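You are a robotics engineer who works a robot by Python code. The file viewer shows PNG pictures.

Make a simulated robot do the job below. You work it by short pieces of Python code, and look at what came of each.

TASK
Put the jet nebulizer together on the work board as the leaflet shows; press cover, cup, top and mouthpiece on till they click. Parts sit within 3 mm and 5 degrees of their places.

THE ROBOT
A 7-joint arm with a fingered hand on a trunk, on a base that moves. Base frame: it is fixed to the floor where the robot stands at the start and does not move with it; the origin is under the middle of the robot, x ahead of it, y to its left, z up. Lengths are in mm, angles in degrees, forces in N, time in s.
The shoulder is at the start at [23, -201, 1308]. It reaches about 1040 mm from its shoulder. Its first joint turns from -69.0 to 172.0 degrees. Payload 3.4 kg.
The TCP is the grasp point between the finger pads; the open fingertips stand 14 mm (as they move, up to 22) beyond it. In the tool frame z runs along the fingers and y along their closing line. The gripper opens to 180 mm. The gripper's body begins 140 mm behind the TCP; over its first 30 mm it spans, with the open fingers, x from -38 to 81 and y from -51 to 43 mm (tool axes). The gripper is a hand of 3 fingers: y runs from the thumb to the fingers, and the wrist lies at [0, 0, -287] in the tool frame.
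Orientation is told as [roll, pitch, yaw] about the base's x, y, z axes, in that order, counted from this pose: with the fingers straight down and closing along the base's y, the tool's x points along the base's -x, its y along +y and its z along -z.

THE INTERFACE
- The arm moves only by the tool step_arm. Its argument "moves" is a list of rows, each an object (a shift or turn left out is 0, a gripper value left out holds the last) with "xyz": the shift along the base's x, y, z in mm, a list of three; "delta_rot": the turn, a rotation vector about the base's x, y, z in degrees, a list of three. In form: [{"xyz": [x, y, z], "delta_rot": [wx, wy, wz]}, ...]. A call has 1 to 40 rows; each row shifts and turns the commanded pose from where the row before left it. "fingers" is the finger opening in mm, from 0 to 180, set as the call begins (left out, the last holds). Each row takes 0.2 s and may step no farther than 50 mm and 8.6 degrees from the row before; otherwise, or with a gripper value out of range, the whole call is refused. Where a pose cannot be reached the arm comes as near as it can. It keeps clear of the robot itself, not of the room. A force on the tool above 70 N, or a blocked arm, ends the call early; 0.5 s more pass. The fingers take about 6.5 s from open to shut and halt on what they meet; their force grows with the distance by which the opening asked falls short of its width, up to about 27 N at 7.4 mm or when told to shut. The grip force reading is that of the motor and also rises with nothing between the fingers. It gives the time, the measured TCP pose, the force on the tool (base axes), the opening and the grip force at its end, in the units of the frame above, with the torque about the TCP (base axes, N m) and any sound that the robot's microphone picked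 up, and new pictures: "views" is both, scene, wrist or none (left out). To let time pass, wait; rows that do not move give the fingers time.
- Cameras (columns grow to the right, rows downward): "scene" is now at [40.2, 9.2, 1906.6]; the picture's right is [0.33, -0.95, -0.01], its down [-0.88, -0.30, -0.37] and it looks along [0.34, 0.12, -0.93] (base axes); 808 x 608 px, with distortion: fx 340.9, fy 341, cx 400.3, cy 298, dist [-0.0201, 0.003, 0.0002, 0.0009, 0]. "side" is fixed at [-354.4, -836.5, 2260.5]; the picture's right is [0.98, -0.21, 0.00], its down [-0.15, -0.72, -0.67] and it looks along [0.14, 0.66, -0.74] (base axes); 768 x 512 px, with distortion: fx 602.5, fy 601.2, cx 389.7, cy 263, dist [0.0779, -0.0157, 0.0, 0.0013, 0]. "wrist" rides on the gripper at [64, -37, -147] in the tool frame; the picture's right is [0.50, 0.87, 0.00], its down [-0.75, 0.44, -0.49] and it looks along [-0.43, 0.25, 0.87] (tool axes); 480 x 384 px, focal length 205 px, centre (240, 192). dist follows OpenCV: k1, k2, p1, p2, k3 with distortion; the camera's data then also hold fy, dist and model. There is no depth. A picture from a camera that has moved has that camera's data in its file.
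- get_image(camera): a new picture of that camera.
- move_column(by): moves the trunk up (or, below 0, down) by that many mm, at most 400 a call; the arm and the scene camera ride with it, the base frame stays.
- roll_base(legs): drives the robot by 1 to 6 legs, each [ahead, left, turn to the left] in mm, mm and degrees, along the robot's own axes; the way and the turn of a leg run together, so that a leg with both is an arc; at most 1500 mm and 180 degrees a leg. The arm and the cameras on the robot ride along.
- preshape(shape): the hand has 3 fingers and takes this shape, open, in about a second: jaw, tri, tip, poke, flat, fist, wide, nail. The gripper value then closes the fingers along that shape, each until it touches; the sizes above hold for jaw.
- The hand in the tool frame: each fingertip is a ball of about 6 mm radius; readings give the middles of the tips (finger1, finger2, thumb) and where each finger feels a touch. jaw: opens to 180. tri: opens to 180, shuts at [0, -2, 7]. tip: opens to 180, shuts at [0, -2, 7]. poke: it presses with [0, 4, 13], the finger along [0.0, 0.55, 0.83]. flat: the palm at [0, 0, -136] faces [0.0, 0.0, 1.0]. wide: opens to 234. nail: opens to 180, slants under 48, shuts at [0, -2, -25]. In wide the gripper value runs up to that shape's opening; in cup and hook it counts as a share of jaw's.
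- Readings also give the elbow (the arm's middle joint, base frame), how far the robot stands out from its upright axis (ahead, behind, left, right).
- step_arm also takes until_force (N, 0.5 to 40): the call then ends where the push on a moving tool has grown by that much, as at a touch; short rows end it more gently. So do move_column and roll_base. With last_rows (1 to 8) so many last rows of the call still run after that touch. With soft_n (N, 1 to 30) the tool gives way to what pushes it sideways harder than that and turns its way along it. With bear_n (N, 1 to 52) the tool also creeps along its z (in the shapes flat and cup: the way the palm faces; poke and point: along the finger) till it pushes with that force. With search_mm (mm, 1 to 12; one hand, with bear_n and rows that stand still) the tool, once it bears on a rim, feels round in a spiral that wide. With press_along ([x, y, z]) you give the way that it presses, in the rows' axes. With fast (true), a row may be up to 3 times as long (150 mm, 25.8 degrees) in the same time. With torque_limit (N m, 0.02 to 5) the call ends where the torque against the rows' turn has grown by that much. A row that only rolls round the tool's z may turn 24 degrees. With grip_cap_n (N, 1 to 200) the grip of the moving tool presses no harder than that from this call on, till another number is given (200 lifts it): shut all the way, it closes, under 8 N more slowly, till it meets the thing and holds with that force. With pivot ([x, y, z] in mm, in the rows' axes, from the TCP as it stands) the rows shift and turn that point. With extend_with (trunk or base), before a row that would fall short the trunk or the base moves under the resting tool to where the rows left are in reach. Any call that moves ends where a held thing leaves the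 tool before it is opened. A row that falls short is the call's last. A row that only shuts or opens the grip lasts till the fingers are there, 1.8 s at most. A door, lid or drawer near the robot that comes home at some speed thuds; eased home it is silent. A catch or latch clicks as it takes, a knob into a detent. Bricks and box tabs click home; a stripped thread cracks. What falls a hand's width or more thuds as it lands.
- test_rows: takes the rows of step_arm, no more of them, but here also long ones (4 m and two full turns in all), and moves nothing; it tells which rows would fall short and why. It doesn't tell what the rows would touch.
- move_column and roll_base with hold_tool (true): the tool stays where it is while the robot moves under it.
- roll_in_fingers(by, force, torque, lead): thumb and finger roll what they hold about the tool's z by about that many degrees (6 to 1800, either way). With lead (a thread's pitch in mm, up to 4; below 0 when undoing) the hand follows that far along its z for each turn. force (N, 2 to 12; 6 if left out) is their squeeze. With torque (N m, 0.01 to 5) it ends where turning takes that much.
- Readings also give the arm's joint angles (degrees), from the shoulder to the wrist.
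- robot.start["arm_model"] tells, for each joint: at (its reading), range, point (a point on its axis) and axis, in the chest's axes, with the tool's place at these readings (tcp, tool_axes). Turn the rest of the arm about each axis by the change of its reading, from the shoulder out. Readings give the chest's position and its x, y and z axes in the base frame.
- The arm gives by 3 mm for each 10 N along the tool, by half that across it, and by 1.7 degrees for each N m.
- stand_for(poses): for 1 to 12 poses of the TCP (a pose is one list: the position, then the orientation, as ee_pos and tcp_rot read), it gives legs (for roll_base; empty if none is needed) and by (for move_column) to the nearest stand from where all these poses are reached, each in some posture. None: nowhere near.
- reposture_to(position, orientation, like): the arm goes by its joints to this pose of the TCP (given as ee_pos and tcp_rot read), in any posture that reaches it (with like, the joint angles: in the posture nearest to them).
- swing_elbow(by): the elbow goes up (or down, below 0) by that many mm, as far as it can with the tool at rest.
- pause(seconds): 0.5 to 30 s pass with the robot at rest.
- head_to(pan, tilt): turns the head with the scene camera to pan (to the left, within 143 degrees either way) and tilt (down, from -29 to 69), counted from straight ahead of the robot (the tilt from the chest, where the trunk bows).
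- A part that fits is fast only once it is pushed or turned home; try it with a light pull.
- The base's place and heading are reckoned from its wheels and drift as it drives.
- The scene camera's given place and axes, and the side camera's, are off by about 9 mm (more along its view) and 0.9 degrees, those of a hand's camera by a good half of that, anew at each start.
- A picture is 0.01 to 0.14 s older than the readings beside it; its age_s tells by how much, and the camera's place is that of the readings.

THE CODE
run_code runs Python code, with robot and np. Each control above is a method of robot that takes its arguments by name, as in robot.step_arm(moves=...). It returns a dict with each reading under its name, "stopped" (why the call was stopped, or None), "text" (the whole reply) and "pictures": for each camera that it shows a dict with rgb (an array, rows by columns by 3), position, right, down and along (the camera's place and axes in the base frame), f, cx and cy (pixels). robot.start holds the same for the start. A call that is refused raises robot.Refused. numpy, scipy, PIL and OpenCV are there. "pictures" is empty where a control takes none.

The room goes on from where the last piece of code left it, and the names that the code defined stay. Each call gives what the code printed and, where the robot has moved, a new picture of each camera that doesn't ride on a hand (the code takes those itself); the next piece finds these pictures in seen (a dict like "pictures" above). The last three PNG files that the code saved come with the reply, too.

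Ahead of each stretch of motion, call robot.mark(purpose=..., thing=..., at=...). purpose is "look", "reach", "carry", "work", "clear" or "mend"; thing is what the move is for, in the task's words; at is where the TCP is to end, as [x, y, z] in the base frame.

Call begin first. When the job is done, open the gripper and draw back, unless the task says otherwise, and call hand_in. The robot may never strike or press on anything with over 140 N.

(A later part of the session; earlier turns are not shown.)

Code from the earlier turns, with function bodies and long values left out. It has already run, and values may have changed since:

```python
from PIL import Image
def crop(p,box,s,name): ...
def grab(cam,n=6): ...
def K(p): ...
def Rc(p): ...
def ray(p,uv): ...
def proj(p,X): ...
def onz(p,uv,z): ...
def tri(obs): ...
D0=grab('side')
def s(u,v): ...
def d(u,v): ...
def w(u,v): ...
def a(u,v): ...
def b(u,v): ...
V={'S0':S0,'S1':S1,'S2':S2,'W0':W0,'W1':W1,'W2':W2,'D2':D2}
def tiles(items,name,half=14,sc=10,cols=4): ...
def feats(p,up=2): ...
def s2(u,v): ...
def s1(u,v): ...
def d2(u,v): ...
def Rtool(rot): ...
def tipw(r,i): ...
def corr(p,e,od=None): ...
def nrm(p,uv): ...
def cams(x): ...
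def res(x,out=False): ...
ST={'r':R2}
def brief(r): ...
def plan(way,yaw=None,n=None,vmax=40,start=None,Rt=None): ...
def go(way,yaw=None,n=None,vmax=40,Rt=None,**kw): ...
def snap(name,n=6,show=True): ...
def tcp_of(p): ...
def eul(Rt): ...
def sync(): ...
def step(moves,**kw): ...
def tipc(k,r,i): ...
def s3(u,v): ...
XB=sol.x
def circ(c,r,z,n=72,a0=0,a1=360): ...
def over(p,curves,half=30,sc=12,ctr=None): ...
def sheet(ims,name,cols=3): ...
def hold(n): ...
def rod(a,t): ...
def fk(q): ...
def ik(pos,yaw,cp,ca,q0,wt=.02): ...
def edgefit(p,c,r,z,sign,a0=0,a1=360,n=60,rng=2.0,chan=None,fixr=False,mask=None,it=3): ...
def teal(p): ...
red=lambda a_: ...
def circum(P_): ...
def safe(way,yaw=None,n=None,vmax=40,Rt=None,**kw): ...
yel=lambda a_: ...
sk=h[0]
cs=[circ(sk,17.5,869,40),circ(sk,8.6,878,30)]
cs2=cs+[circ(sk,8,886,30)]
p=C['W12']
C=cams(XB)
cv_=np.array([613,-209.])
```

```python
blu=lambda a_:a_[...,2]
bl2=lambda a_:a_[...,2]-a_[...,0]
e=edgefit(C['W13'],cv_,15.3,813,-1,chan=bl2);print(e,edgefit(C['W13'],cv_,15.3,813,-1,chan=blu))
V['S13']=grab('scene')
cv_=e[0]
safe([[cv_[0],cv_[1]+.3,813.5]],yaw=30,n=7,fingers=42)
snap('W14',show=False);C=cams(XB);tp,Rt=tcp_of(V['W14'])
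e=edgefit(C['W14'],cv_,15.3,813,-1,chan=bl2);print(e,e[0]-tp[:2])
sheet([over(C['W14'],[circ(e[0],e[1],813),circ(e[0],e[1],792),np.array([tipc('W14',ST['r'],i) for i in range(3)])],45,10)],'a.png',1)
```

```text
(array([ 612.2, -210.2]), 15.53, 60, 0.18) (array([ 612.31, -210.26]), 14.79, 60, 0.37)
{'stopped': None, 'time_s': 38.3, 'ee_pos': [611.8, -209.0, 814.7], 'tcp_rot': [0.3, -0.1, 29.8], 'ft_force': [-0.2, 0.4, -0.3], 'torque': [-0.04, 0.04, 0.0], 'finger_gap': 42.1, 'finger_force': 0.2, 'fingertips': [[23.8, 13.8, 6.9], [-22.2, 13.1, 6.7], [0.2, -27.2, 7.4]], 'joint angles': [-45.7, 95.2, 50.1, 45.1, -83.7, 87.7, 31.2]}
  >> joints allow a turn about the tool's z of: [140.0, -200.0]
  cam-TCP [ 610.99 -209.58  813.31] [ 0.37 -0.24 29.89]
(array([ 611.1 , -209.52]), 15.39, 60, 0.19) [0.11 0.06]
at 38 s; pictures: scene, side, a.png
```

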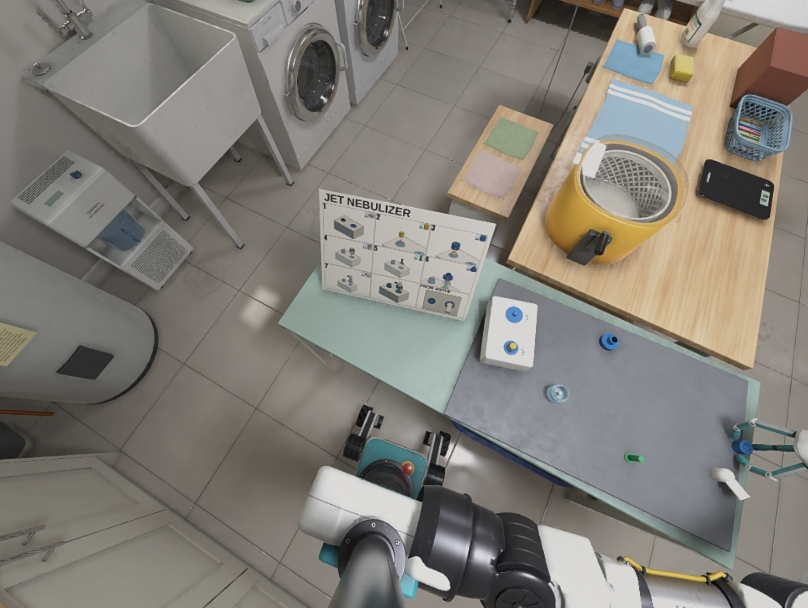

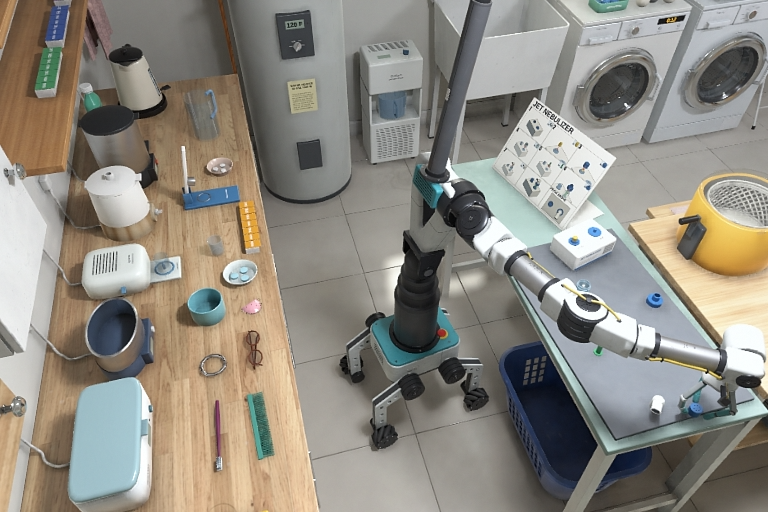

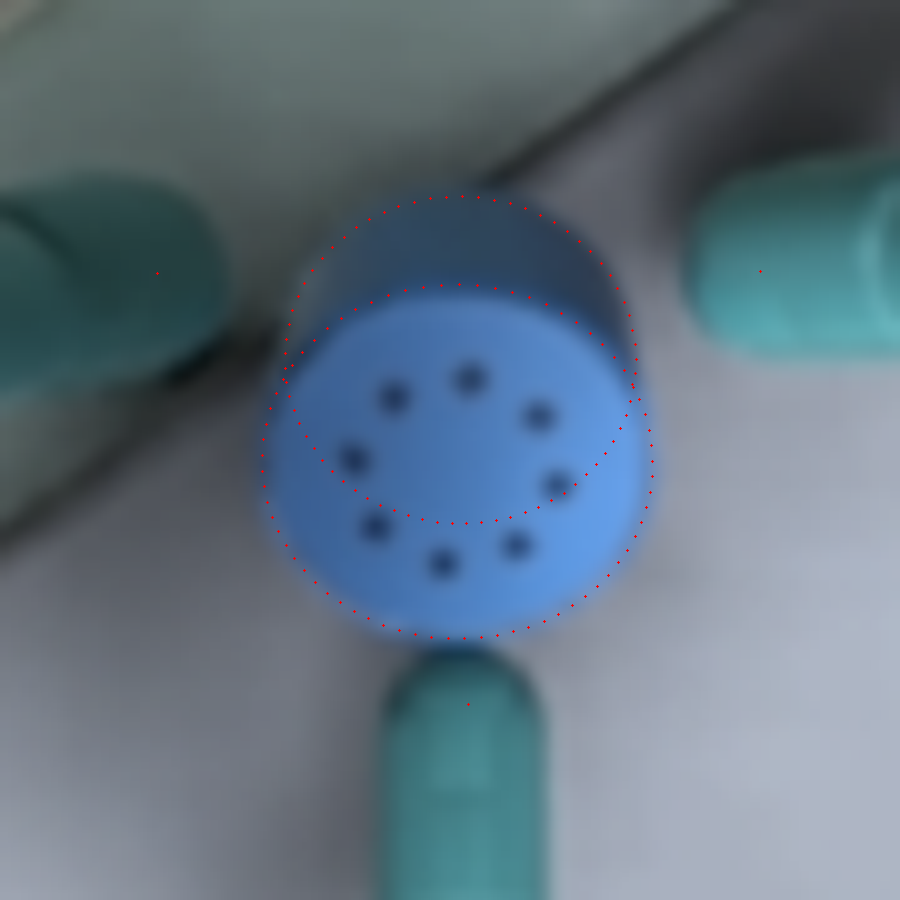

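```python
step(hold(1),fingers=0,grip_cap_n=20)
snap('W15',show=False);C=cams(XB);tp,Rt=tcp_of(V['W15'])
e=edgefit(C['W15'],tp,15.3,813,-1,chan=blu);print(e,e[0]-tp[:2])
sheet([over(C['W15'],[circ(e[0],e[1],813),circ(e[0],e[1],792),np.array([tipc('W15',ST['r'],i) for i in range(3)])],45,10)],'a.png',1)
```

```text
{'stopped': None, 'time_s': 40.9, 'ee_pos': [610.7, -209.9, 813.6], 'tcp_rot': [0.3, -0.2, 29.8], 'ft_force': [0.4, 0.9, -0.1], 'torque': [0.0, 0.04, 0.01], 'finger_gap': 28.4, 'finger_force': 19.9, 'fingertips': [[17.0, 10.4, 6.5], [-14.6, 10.2, 6.1], [-0.5, -17.1, 6.8]], 'joint angles': [-45.2, 94.8, 50.3, 45.7, -84.3, 88.0, 31.4]}
  >> mean force: [0.04, 0.02, -0.01]
  >> touch: [[14.4, 8.9, 6.3], [-12.1, 8.4, 5.8], [0.0, -14.1, 6.4]]
  >> joints allow a turn about the tool's z of: [140.0, -200.0]
  cam-TCP [ 610.41 -208.71  814.14] [ 0.26 -0.24 29.92]
(array([ 610.14, -206.67]), 15.14, 60, 0.41) [-0.27  2.04]
at 41 s; pictures: scene, side, a.png
```

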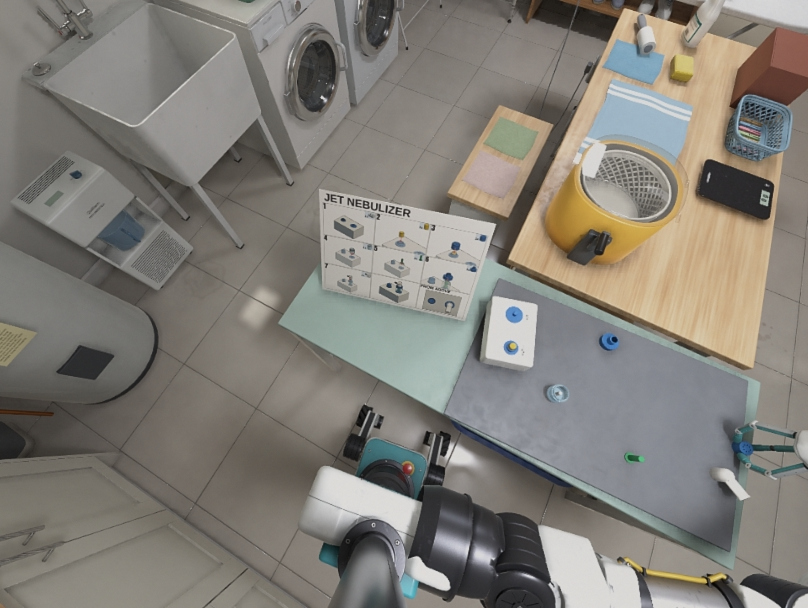

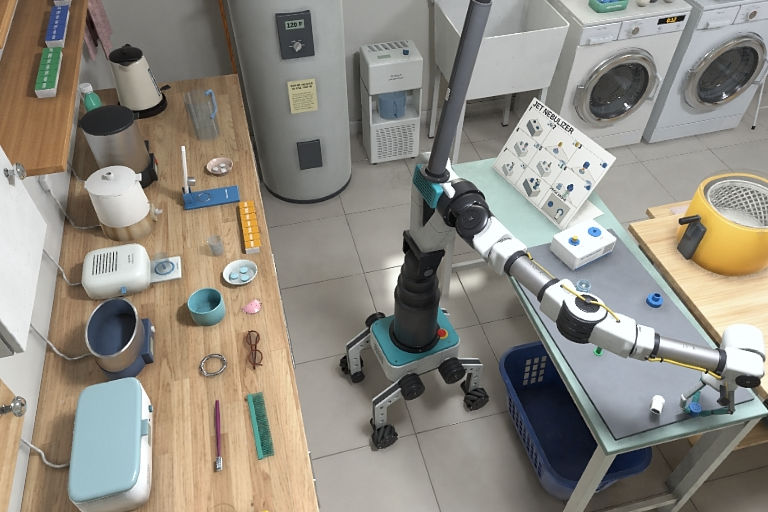

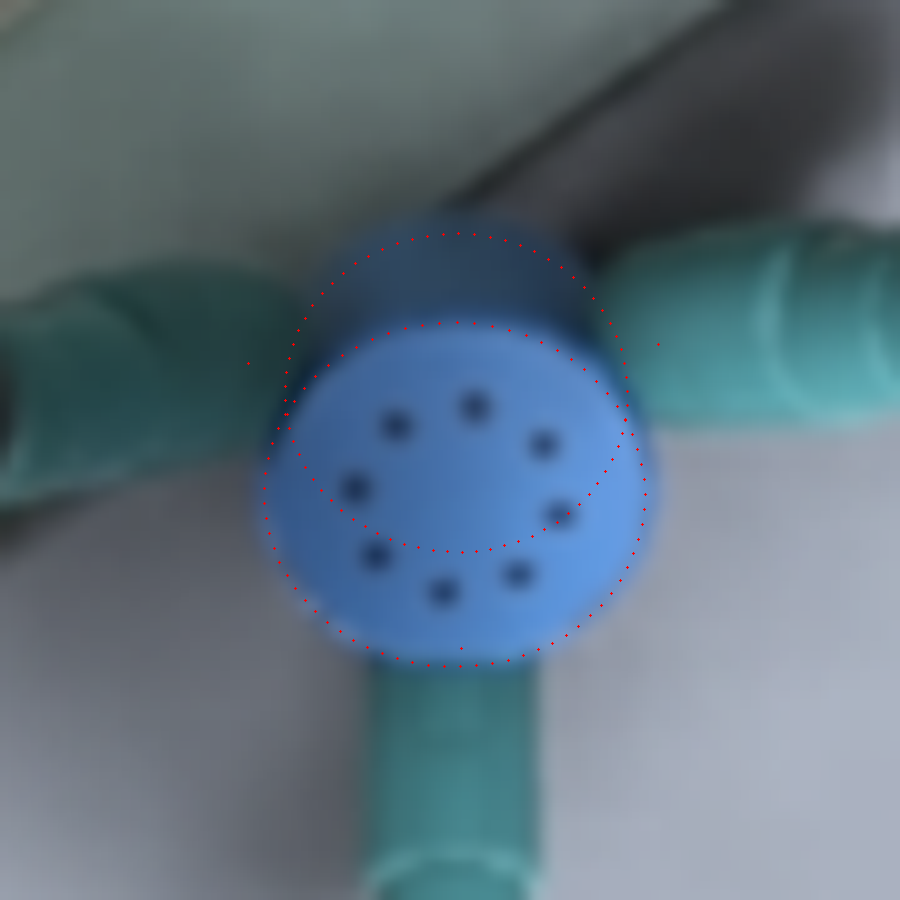

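```python
TO=[ST['r']['touch']]
robot.mark(purpose="carry",thing="cover",at=[526.8,389.3,892])
safe([[611,-209,930],[545,280,975],[526.8,389.3,965],[526.8,389.3,920]],yaw=30,n=26)
TO.append(ST['r']['touch'])
snap('W16');V['S16']=grab('scene');C=cams(XB);tp,Rt=tcp_of(V['W16']);p=C['W16'];m=teal(p)
cc,rr=circum(np.mean(TO,0));off=(Rt@np.r_[cc,22])[:2];print(cc,rr,off,'cover axis',tp[:2]+off)
dd=edgefit(p,sk,17.5,869,1,190,290,chan=red,fixr=True,rng=4);oo=edgefit(p,[608.6,418],22,869,1,chan=red,mask=m,rng=4);print(dd,oo,oo[0]-[83.0,28.5])
sheet([over(p,[circ(dd[0],17.5,869),circ(tp[:2]+off,15.2,tp[2]-22),circ(tp[:2]+off,15.2,tp[2]+3)],40,9),over(C['S16'],[circ(sk,17.5,869),circ(tp[:2]+off,15.2,tp[2]-22),circ(tp[:2]+off,15.2,tp[2]+3)],18,20)],'a.png',2)
```

```text
{'stopped': None, 'time_s': 47.6, 'ee_pos': [526.2, 388.0, 922.2], 'tcp_rot': [-0.1, -0.1, 29.8], 'ft_force': [0.0, 0.3, -0.6], 'torque': [-0.01, -0.03, 0.0], 'finger_gap': 27.6, 'finger_force': 19.8, 'fingertips': [[17.6, 10.1, 6.8], [-14.7, 9.4, 5.6], [-0.2, -17.3, 6.1]], 'joint angles': [-41.7, 127.2, 59.0, 113.7, -69.7, 82.5, 125.5]}
  >> touch: [[14.7, 8.0, 7.0], [-12.0, 6.9, 6.4], [-0.1, -15.2, 6.8]]
  >> joints allow a turn about the tool's z of: [50.0, -300.0]
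  cam-TCP [526.09 388.79 921.34] [-0.13 -0.02 29.85]
[1.48 0.55] 15.276005167857067 [-1.52 -0.3 ] cover axis [524.56 388.49]
(array([525.28, 389.84]), 17.5, 60, 0.11) (array([608.38, 418.61]), 22.22, 60, 0.33) [525.38 390.11]
at 48 s; pictures: scene, side, w.png, a.png
```

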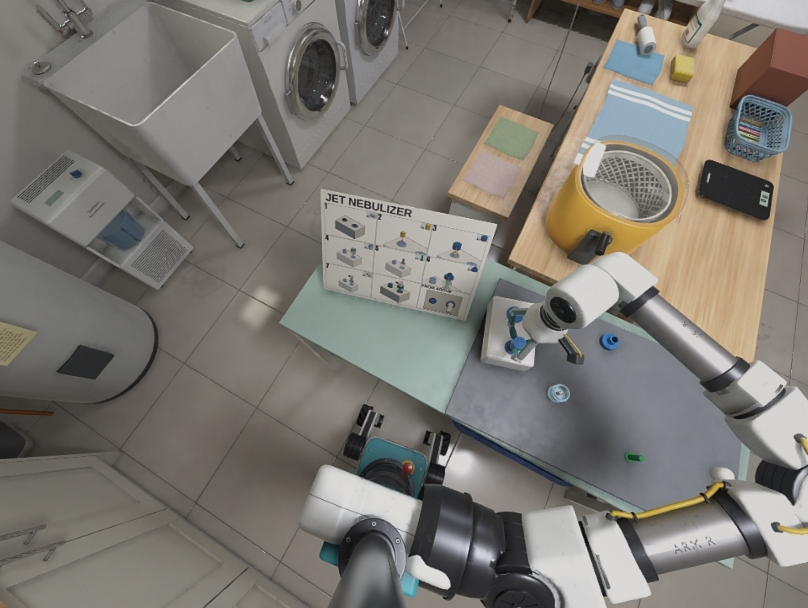

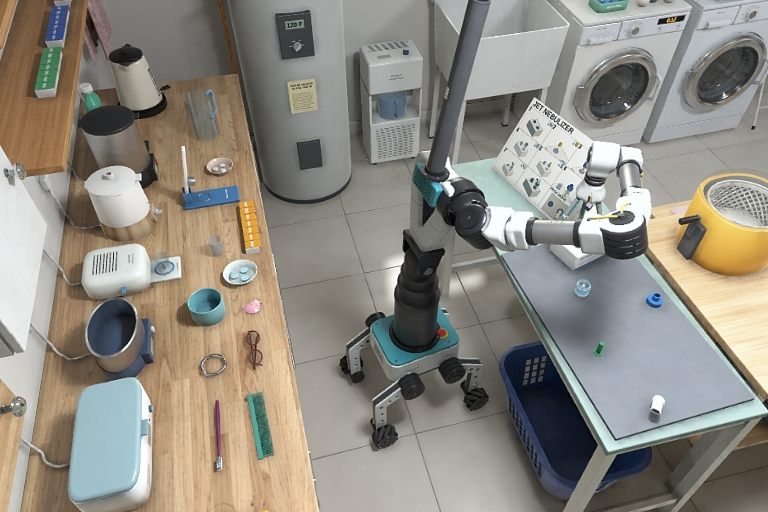

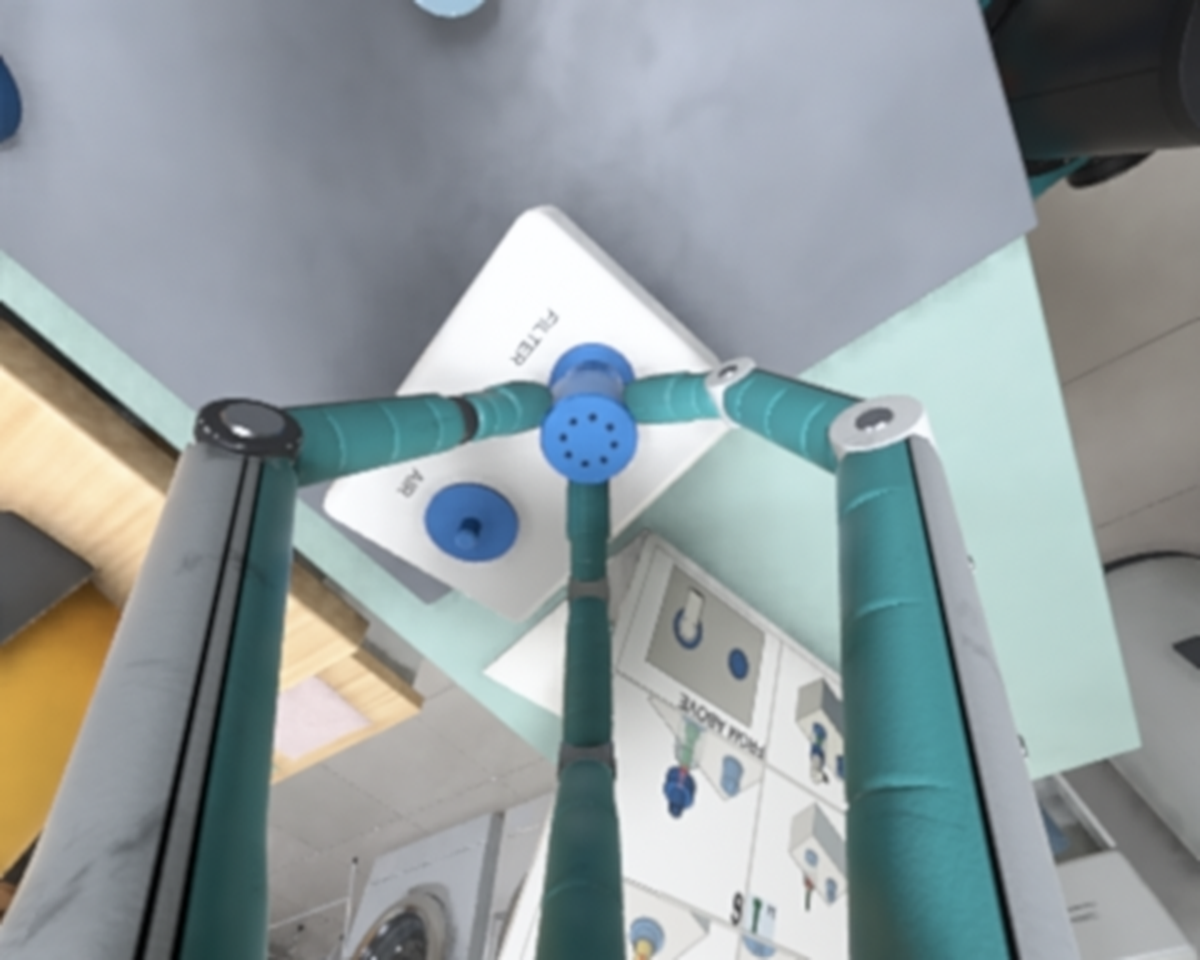

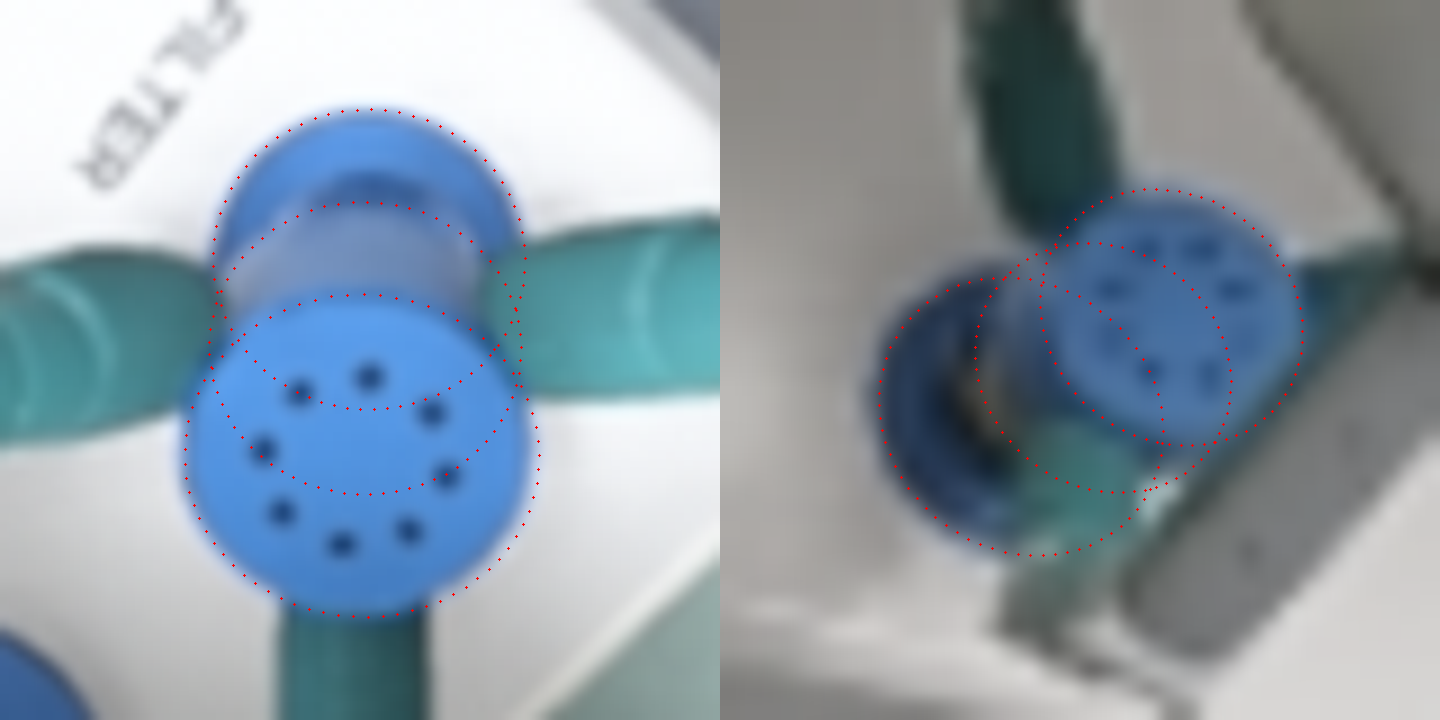

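```python
step([{'xyz':[.1,.7,-4]},{'xyz':[.1,.8,-5]},{'xyz':[0,0,-5]},{'xyz':[0,0,-4]}]+[{'xyz':[0,0,-2]}]*7,until_force=5)
def look2(name,curves,h1=40,h2=18):
    global C,tp,Rt
    snap('W'+name,show=False);V['S'+name]=grab('scene');C=cams(XB);tp,Rt=tcp_of(V['W'+name])
    cu=curves(tp)
    sheet([over(C['W'+name],cu,h1,int(360/h1)),over(C['S'+name],cu,h2,int(360/h2))],'a.png',2)
cov=lambda tp:[circ(sk,17.5,869),circ(tp[:2]+off,15.2,tp[2]-22),circ(tp[:2]+off,15.2,tp[2]+3)]
look2('17',cov)
```

```text
{'stopped': None, 'time_s': 50.3, 'ee_pos': [526.4, 391.3, 889.7], 'tcp_rot': [-0.1, -0.2, 29.8], 'ft_force': [1.4, 1.6, 4.2], 'torque': [0.01, 0.01, -0.02], 'finger_gap': 28.4, 'finger_force': 20.4, 'fingertips': [[16.9, 9.8, 6.9], [-15.8, 8.8, 5.7], [-0.2, -17.3, 6.1]], 'joint angles': [-44.9, 127.2, 58.1, 114.8, -72.8, 79.3, 126.7]}
  >> touch: [[14.7, 7.6, 6.8], [-12.8, 6.7, 5.8], [0.4, -14.3, 5.7]]
  >> joints allow a turn about the tool's z of: [50.0, -300.0]
  >> heard: snap
  cam-TCP [525.72 390.57 889.62] [-0.04 -0.13 29.75]
at 50 s; pictures: scene, side, a.png
```

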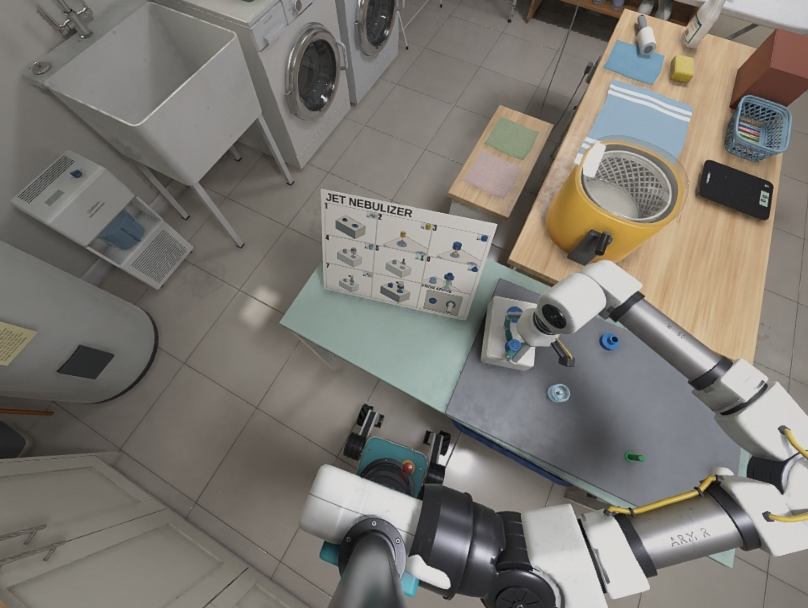

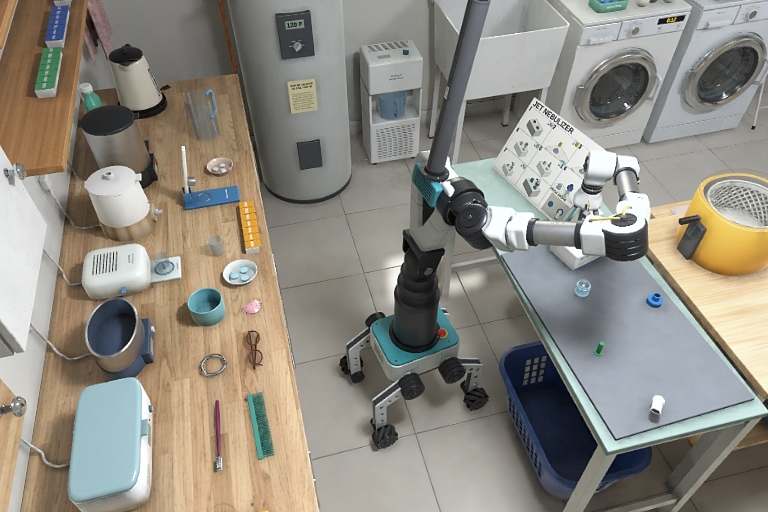

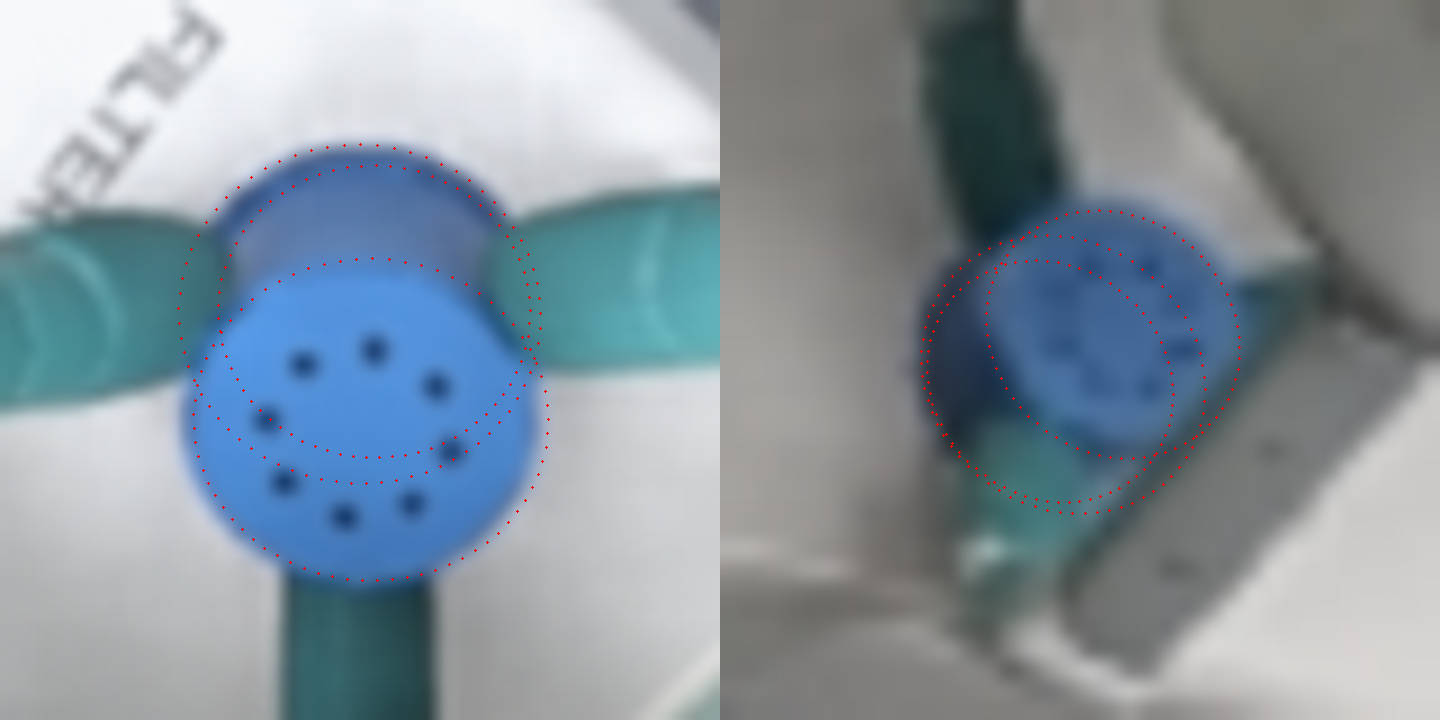

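```python
robot.mark(purpose="work",thing="cover",at=[526,390.5,890])
step([{'xyz':[0.2,0.2,-1]},{'xyz':[0,0,-1]}]+hold(2))
step([{'xyz':[0,0,2.2]},{'xyz':[0,0,2.2]}]+hold(3))
```

```text
{'stopped': None, 'time_s': 51.2, 'ee_pos': [526.4, 391.5, 889.4], 'tcp_rot': [-0.1, -0.2, 29.8], 'ft_force': [0.9, 1.2, 7.5], 'torque': [0.07, -0.03, 0.0], 'finger_gap': 28.4, 'finger_force': 19.6, 'fingertips': [[16.0, 9.3, 5.5], [-15.8, 7.8, 5.4], [0.4, -18.8, 6.3]], 'joint angles': [-44.9, 127.3, 58.0, 114.8, -72.8, 79.3, 126.7]}
  >> mean force: [0.53, 0.6, 7.2]
  >> touch: [[14.0, 8.1, 5.5], [-12.5, 7.3, 6.6], [-1.3, -16.5, 5.9]]
  >> joints allow a turn about the tool's z of: [50.0, -300.0]
  cam-TCP [525.6  390.77 889.34] [-0.05 -0.15 29.74]
{'stopped': None, 'time_s': 52.3, 'ee_pos': [527.0, 390.8, 890.7], 'tcp_rot': [-0.1, -0.1, 29.8], 'ft_force': [0.3, 1.4, -1.2], 'torque': [0.0, 0.0, -0.01], 'finger_gap': 28.5, 'finger_force': 20.1, 'fingertips': [[16.0, 9.3, 5.5], [-16.1, 9.1, 5.1], [-0.4, -17.0, 6.1]], 'joint angles': [-44.7, 127.3, 57.9, 114.8, -72.6, 79.4, 126.7]}
  >> mean force: [0.33, 2.35, -0.16]
  >> touch: [[14.1, 8.1, 6.3], [-12.8, 6.6, 5.4], [0.2, -15.2, 5.5]]
  >> joints allow a turn about the tool's z of: [50.0, -300.0]
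  cam-TCP [525.62 391.52 891.12] [-0.04 -0.04 29.86]
at 52 s; pictures: scene, side
```

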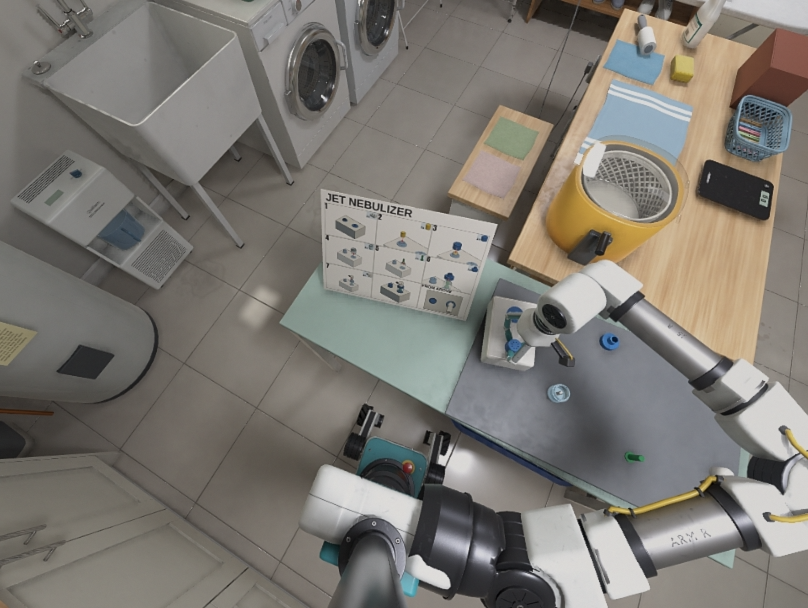

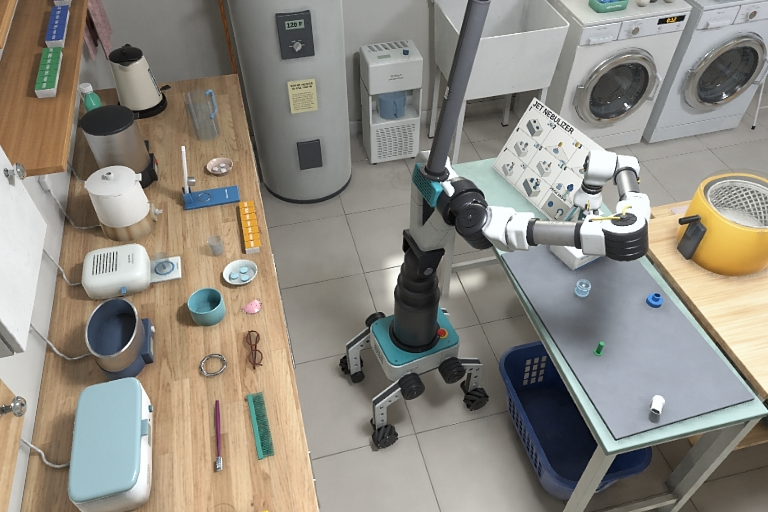

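```python
r=step([{'xyz':[0,0.3,1.6]}]+hold(3))
```

```text
{'stopped': None, 'time_s': 53.2, 'ee_pos': [527.0, 390.7, 891.1], 'tcp_rot': [-0.1, -0.1, 29.8], 'ft_force': [0.3, 1.6, -4.4], 'torque': [-0.01, -0.02, -0.01], 'finger_gap': 28.0, 'finger_force': 20.1, 'fingertips': [[16.0, 9.3, 5.5], [-16.1, 9.1, 5.1], [-0.4, -17.0, 6.1]], 'joint angles': [-44.6, 127.2, 57.9, 114.9, -72.6, 79.4, 126.7]}
  >> mean force: [0.31, 2.52, -3.99]
  >> touch: [[13.1, 8.5, 5.7], [-12.5, 7.3, 6.2], [-0.1, -15.9, 5.5]]
  >> joints allow a turn about the tool's z of: [50.0, -300.0]
  cam-TCP [525.7  391.44 891.53] [-0.03 -0.04 29.86]
at 53 s; pictures: scene, side
```

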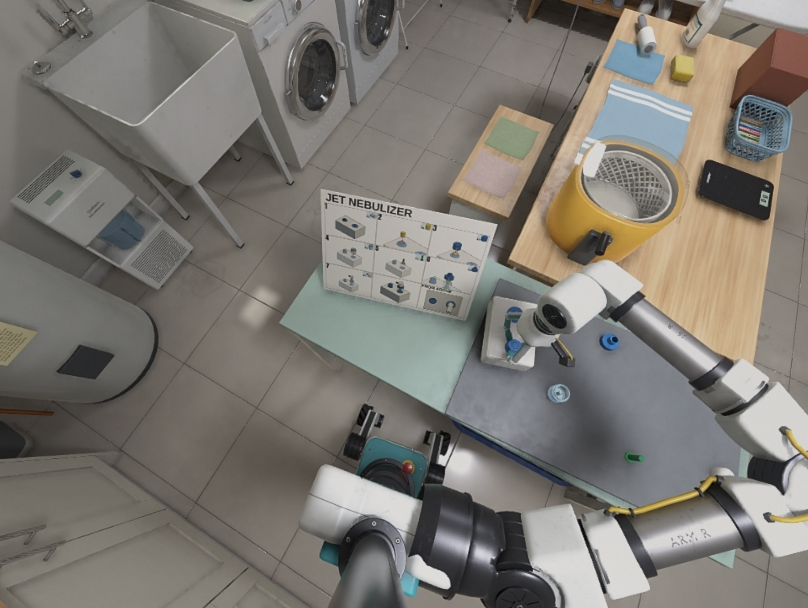

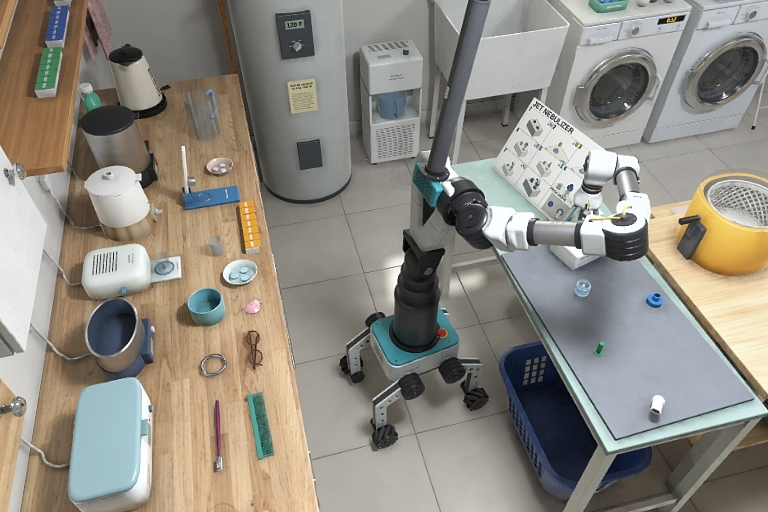

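```python
robot.mark(purpose="clear",thing="cover",at=[526,391,930])
step([{'xyz':[0,0,-1.5]}]+hold(2),fingers=42)
robot.mark(purpose="reach",thing="cup",at=[495,232.5,830])
safe([[526,391,950],[500,260,945],[495,232.5,890]],yaw=30,n=13,fingers=62)
snap('W18');V['S18']=grab('scene');C=cams(XB)
cu_=np.array([495,232.5])
cupc=lambda c:[circ(c,20,838),circ(c,22,792)]
sheet([over(C['W18'],cupc(cu_),40,9),over(C['W2'],cupc([495.1,237.3]),24,15)],'a.png',2)
```

```text
{'stopped': None, 'time_s': 54.4, 'ee_pos': [525.7, 389.8, 890.8], 'tcp_rot': [-0.1, 0.0, 29.8], 'ft_force': [0.6, -1.0, 0.3], 'torque': [-0.04, 0.01, -0.01], 'finger_gap': 43.8, 'finger_force': 0.0, 'fingertips': [[23.0, 14.5, 6.6], [-24.0, 14.0, 7.0], [-0.5, -26.3, 7.5]], 'joint angles': [-44.5, 127.2, 57.8, 115.0, -72.6, 79.5, 126.7]}
  >> mean force: [0.51, 0.53, 0.06]
  >> joints allow a turn about the tool's z of: [50.0, -300.0]
  cam-TCP [524.47 388.43 890.08] [-0.17 -0.08 29.93]
{'stopped': None, 'time_s': 57.6, 'ee_pos': [496.2, 233.8, 890.8], 'tcp_rot': [0.0, 0.0, 30.3], 'ft_force': [-0.8, -0.7, -0.8], 'torque': [-0.01, 0.02, 0.01], 'finger_gap': 62.7, 'finger_force': 0.0, 'fingertips': [[32.3, 18.6, 6.9], [-32.3, 19.2, 6.5], [-0.3, -36.5, 6.2]], 'joint angles': [-33.8, 99.6, 52.7, 120.7, -80.0, 93.7, 109.9]}
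  >> joints allow a turn about the tool's z of: [60.0, -280.0]
  cam-TCP [497.77 235.21 889.94] [ 0.02  0.07 30.33]
at 58 s; pictures: scene, side, w.png, a.png
```

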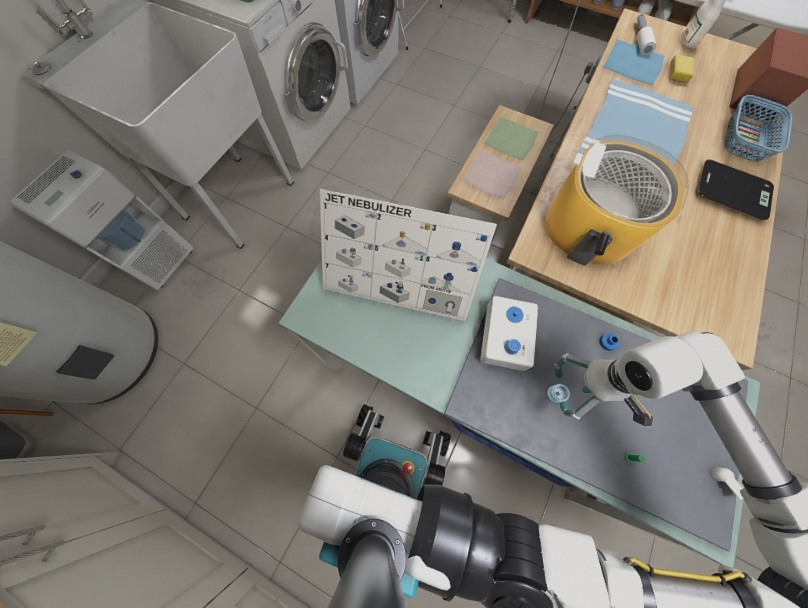

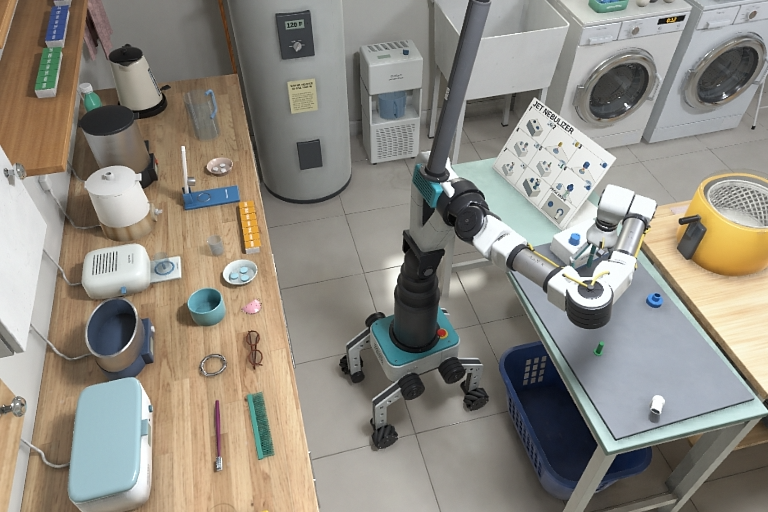

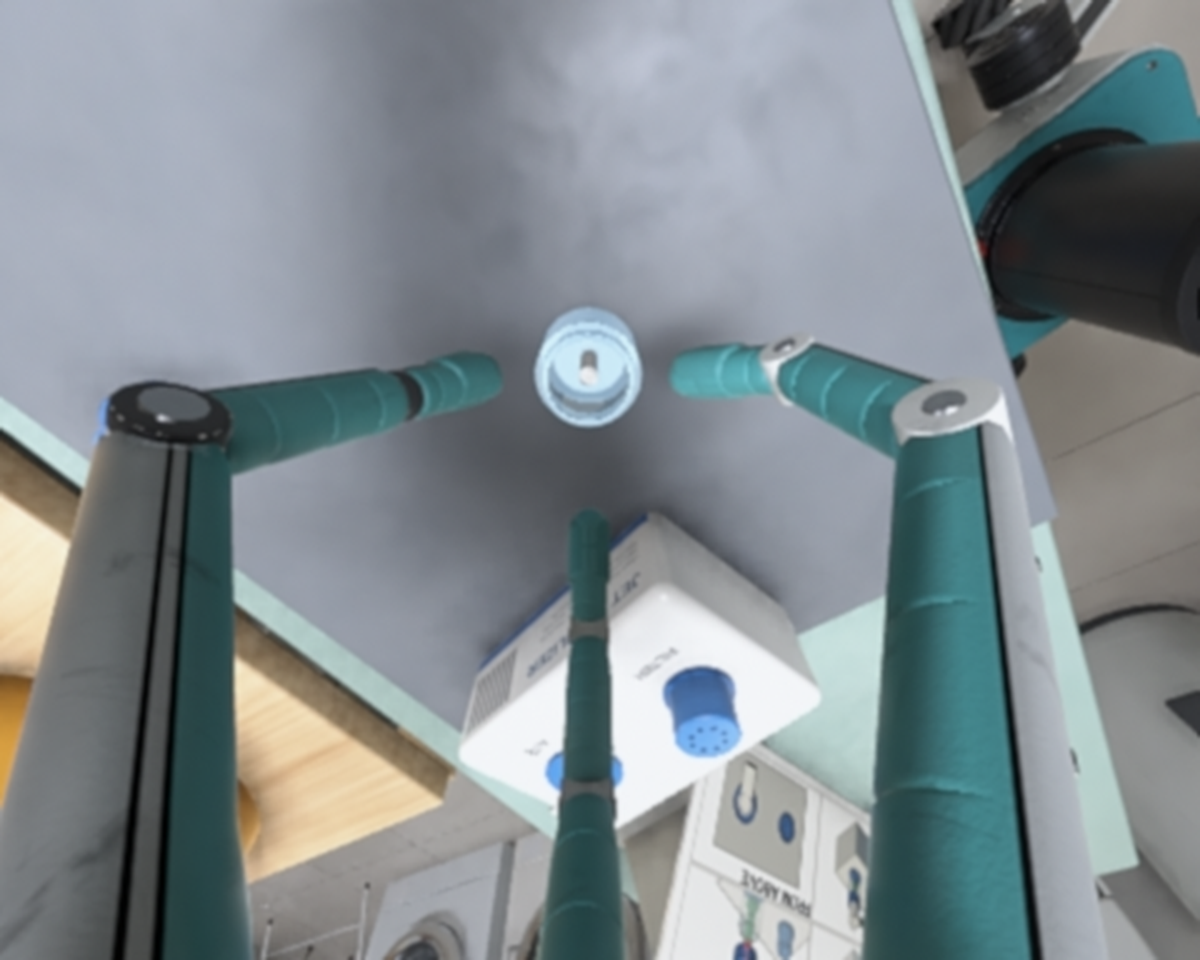

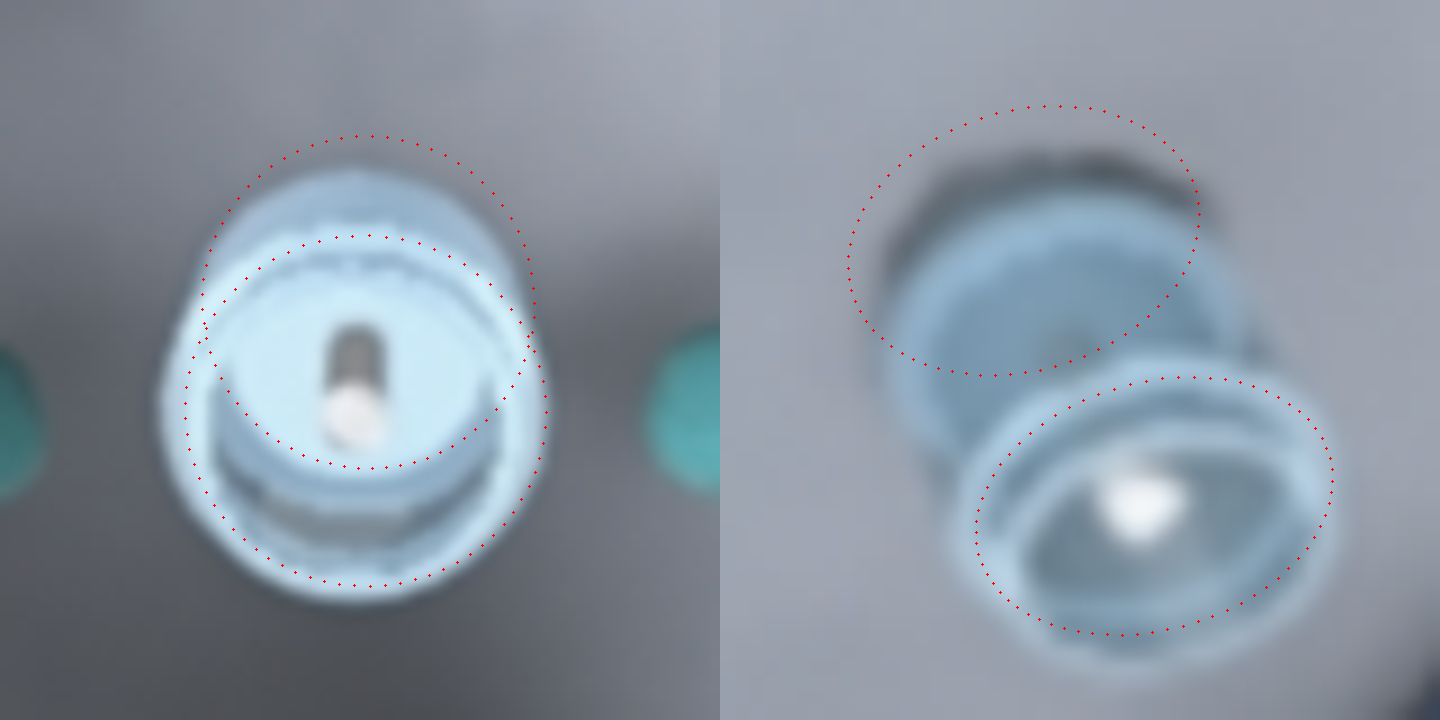

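```python
def cr(p,box,s):
    im=Image.fromarray(p['rgb']).crop(box);return np.array(im.resize((int(im.width*s),int(im.height*s)),Image.BICUBIC))
sheet([cr(V['W3'],(425,222,481,278),8),cr(V['W13'],(410,305,466,361),8),cr(V['W2'],(296,220,344,268),9),cr(D0,(570,276,596,302),16),cr(V['S18'],(545,380,571,406),16),cr(V['W7'],(222,14,278,70),8)],'a.png')
for z in [828,832,836,840]:
    print(z,edgefit(C['W18'],cu_+[1.2,-.3]+(836-z)*np.array([.18,.32]),21.5,z,-1,rng=2.5),edgefit(C['S18'],cu_+(836-z)*np.array([.33,-.3]),21.5,z,-1,-130,40,fixr=True,rng=4))
```

```text
828 (array([497.97, 234.65]), 22.38, 60, 0.35) (array([499.44, 230.63]), 21.5, 60, 0.42)
832 (array([497.26, 233.54]), 21.96, 59, 0.35) (array([498.05, 232.07]), 21.5, 60, 0.44)
836 (array([496.54, 232.45]), 21.53, 59, 0.34) (array([496.72, 233.5 ]), 21.5, 60, 0.46)
840 (array([495.83, 231.36]), 21.1, 59, 0.34) (array([495.37, 234.97]), 21.5, 60, 0.48)
at 58 s; pictures: a.png
```

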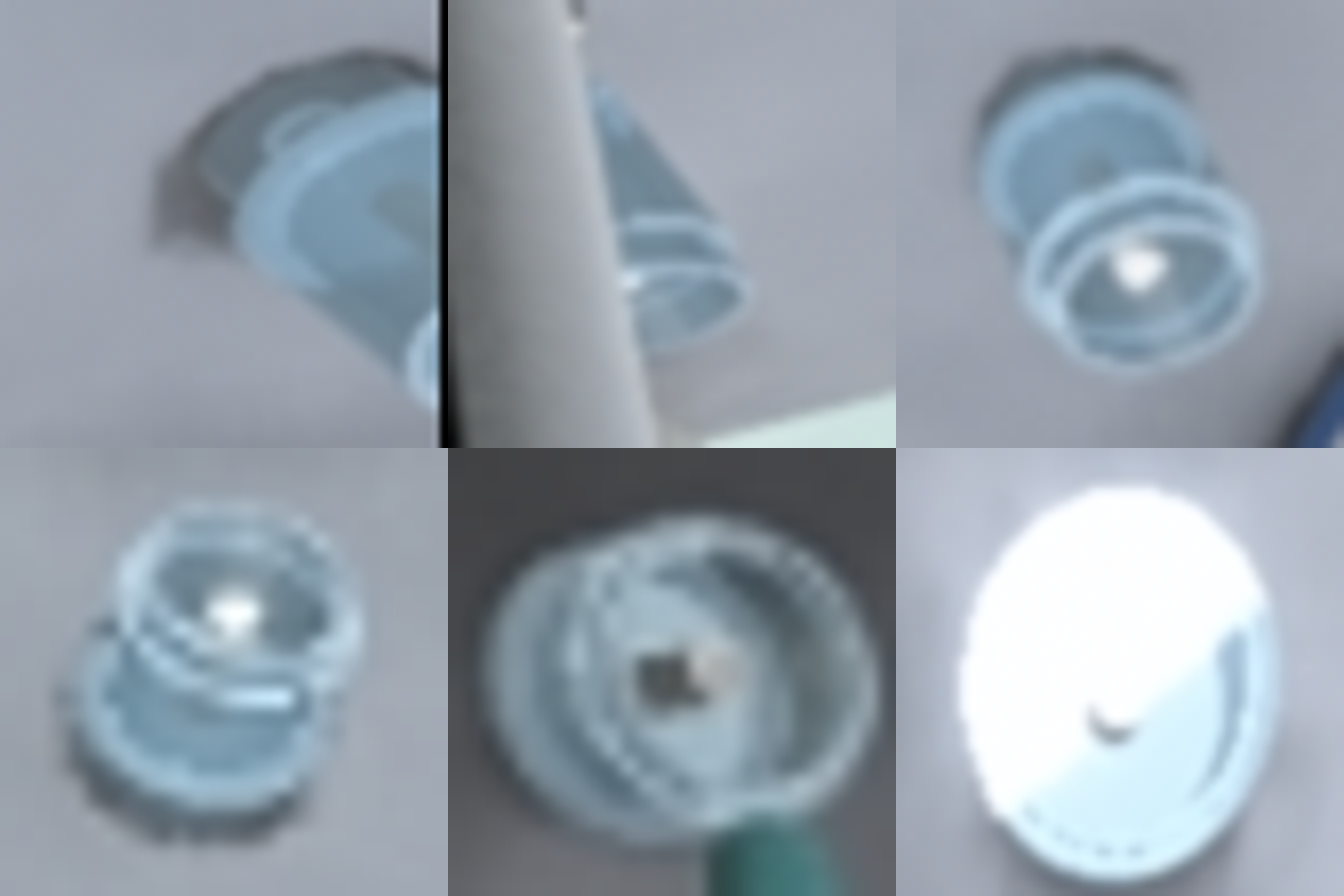

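```python
cu_=np.array([496.7,232.7])
safe([[cu_[0]+.5,cu_[1],832]],yaw=30,n=7,fingers=54)
cupc=lambda c,dz=0:[circ(c,21.6,835+dz),circ(c,19,843+dz),circ(c,21.6,803+dz),circ(c,3.7,833+dz,12)]
look2('19',lambda tp:cupc(cu_)+[np.array([tipc('W19',ST['r'],i) for i in range(3)])],60,20)
e=edgefit(C['W19'],cu_,21.6,835,-1,rng=2.5);print(e,e[0]-tp[:2])
```

```text
{'stopped': None, 'time_s': 59.5, 'ee_pos': [496.0, 232.9, 833.3], 'tcp_rot': [0.1, 0.1, 29.9], 'ft_force': [-0.2, -0.9, -0.4], 'torque': [0.02, -0.01, 0.01], 'finger_gap': 54.4, 'finger_force': 0.1, 'fingertips': [[29.0, 17.6, 7.1], [-29.0, 16.9, 7.5], [0.5, -33.4, 7.2]], 'joint angles': [-37.5, 98.4, 47.8, 122.1, -85.5, 87.1, 110.2]}
  >> joints allow a turn about the tool's z of: [60.0, -280.0]
  cam-TCP [495.21 232.58 832.09] [-0.01  0.1  29.81]
(array([495.82, 233.26]), 21.91, 59, 0.54) [0.61 0.68]
at 60 s; pictures: scene, side, a.png
```

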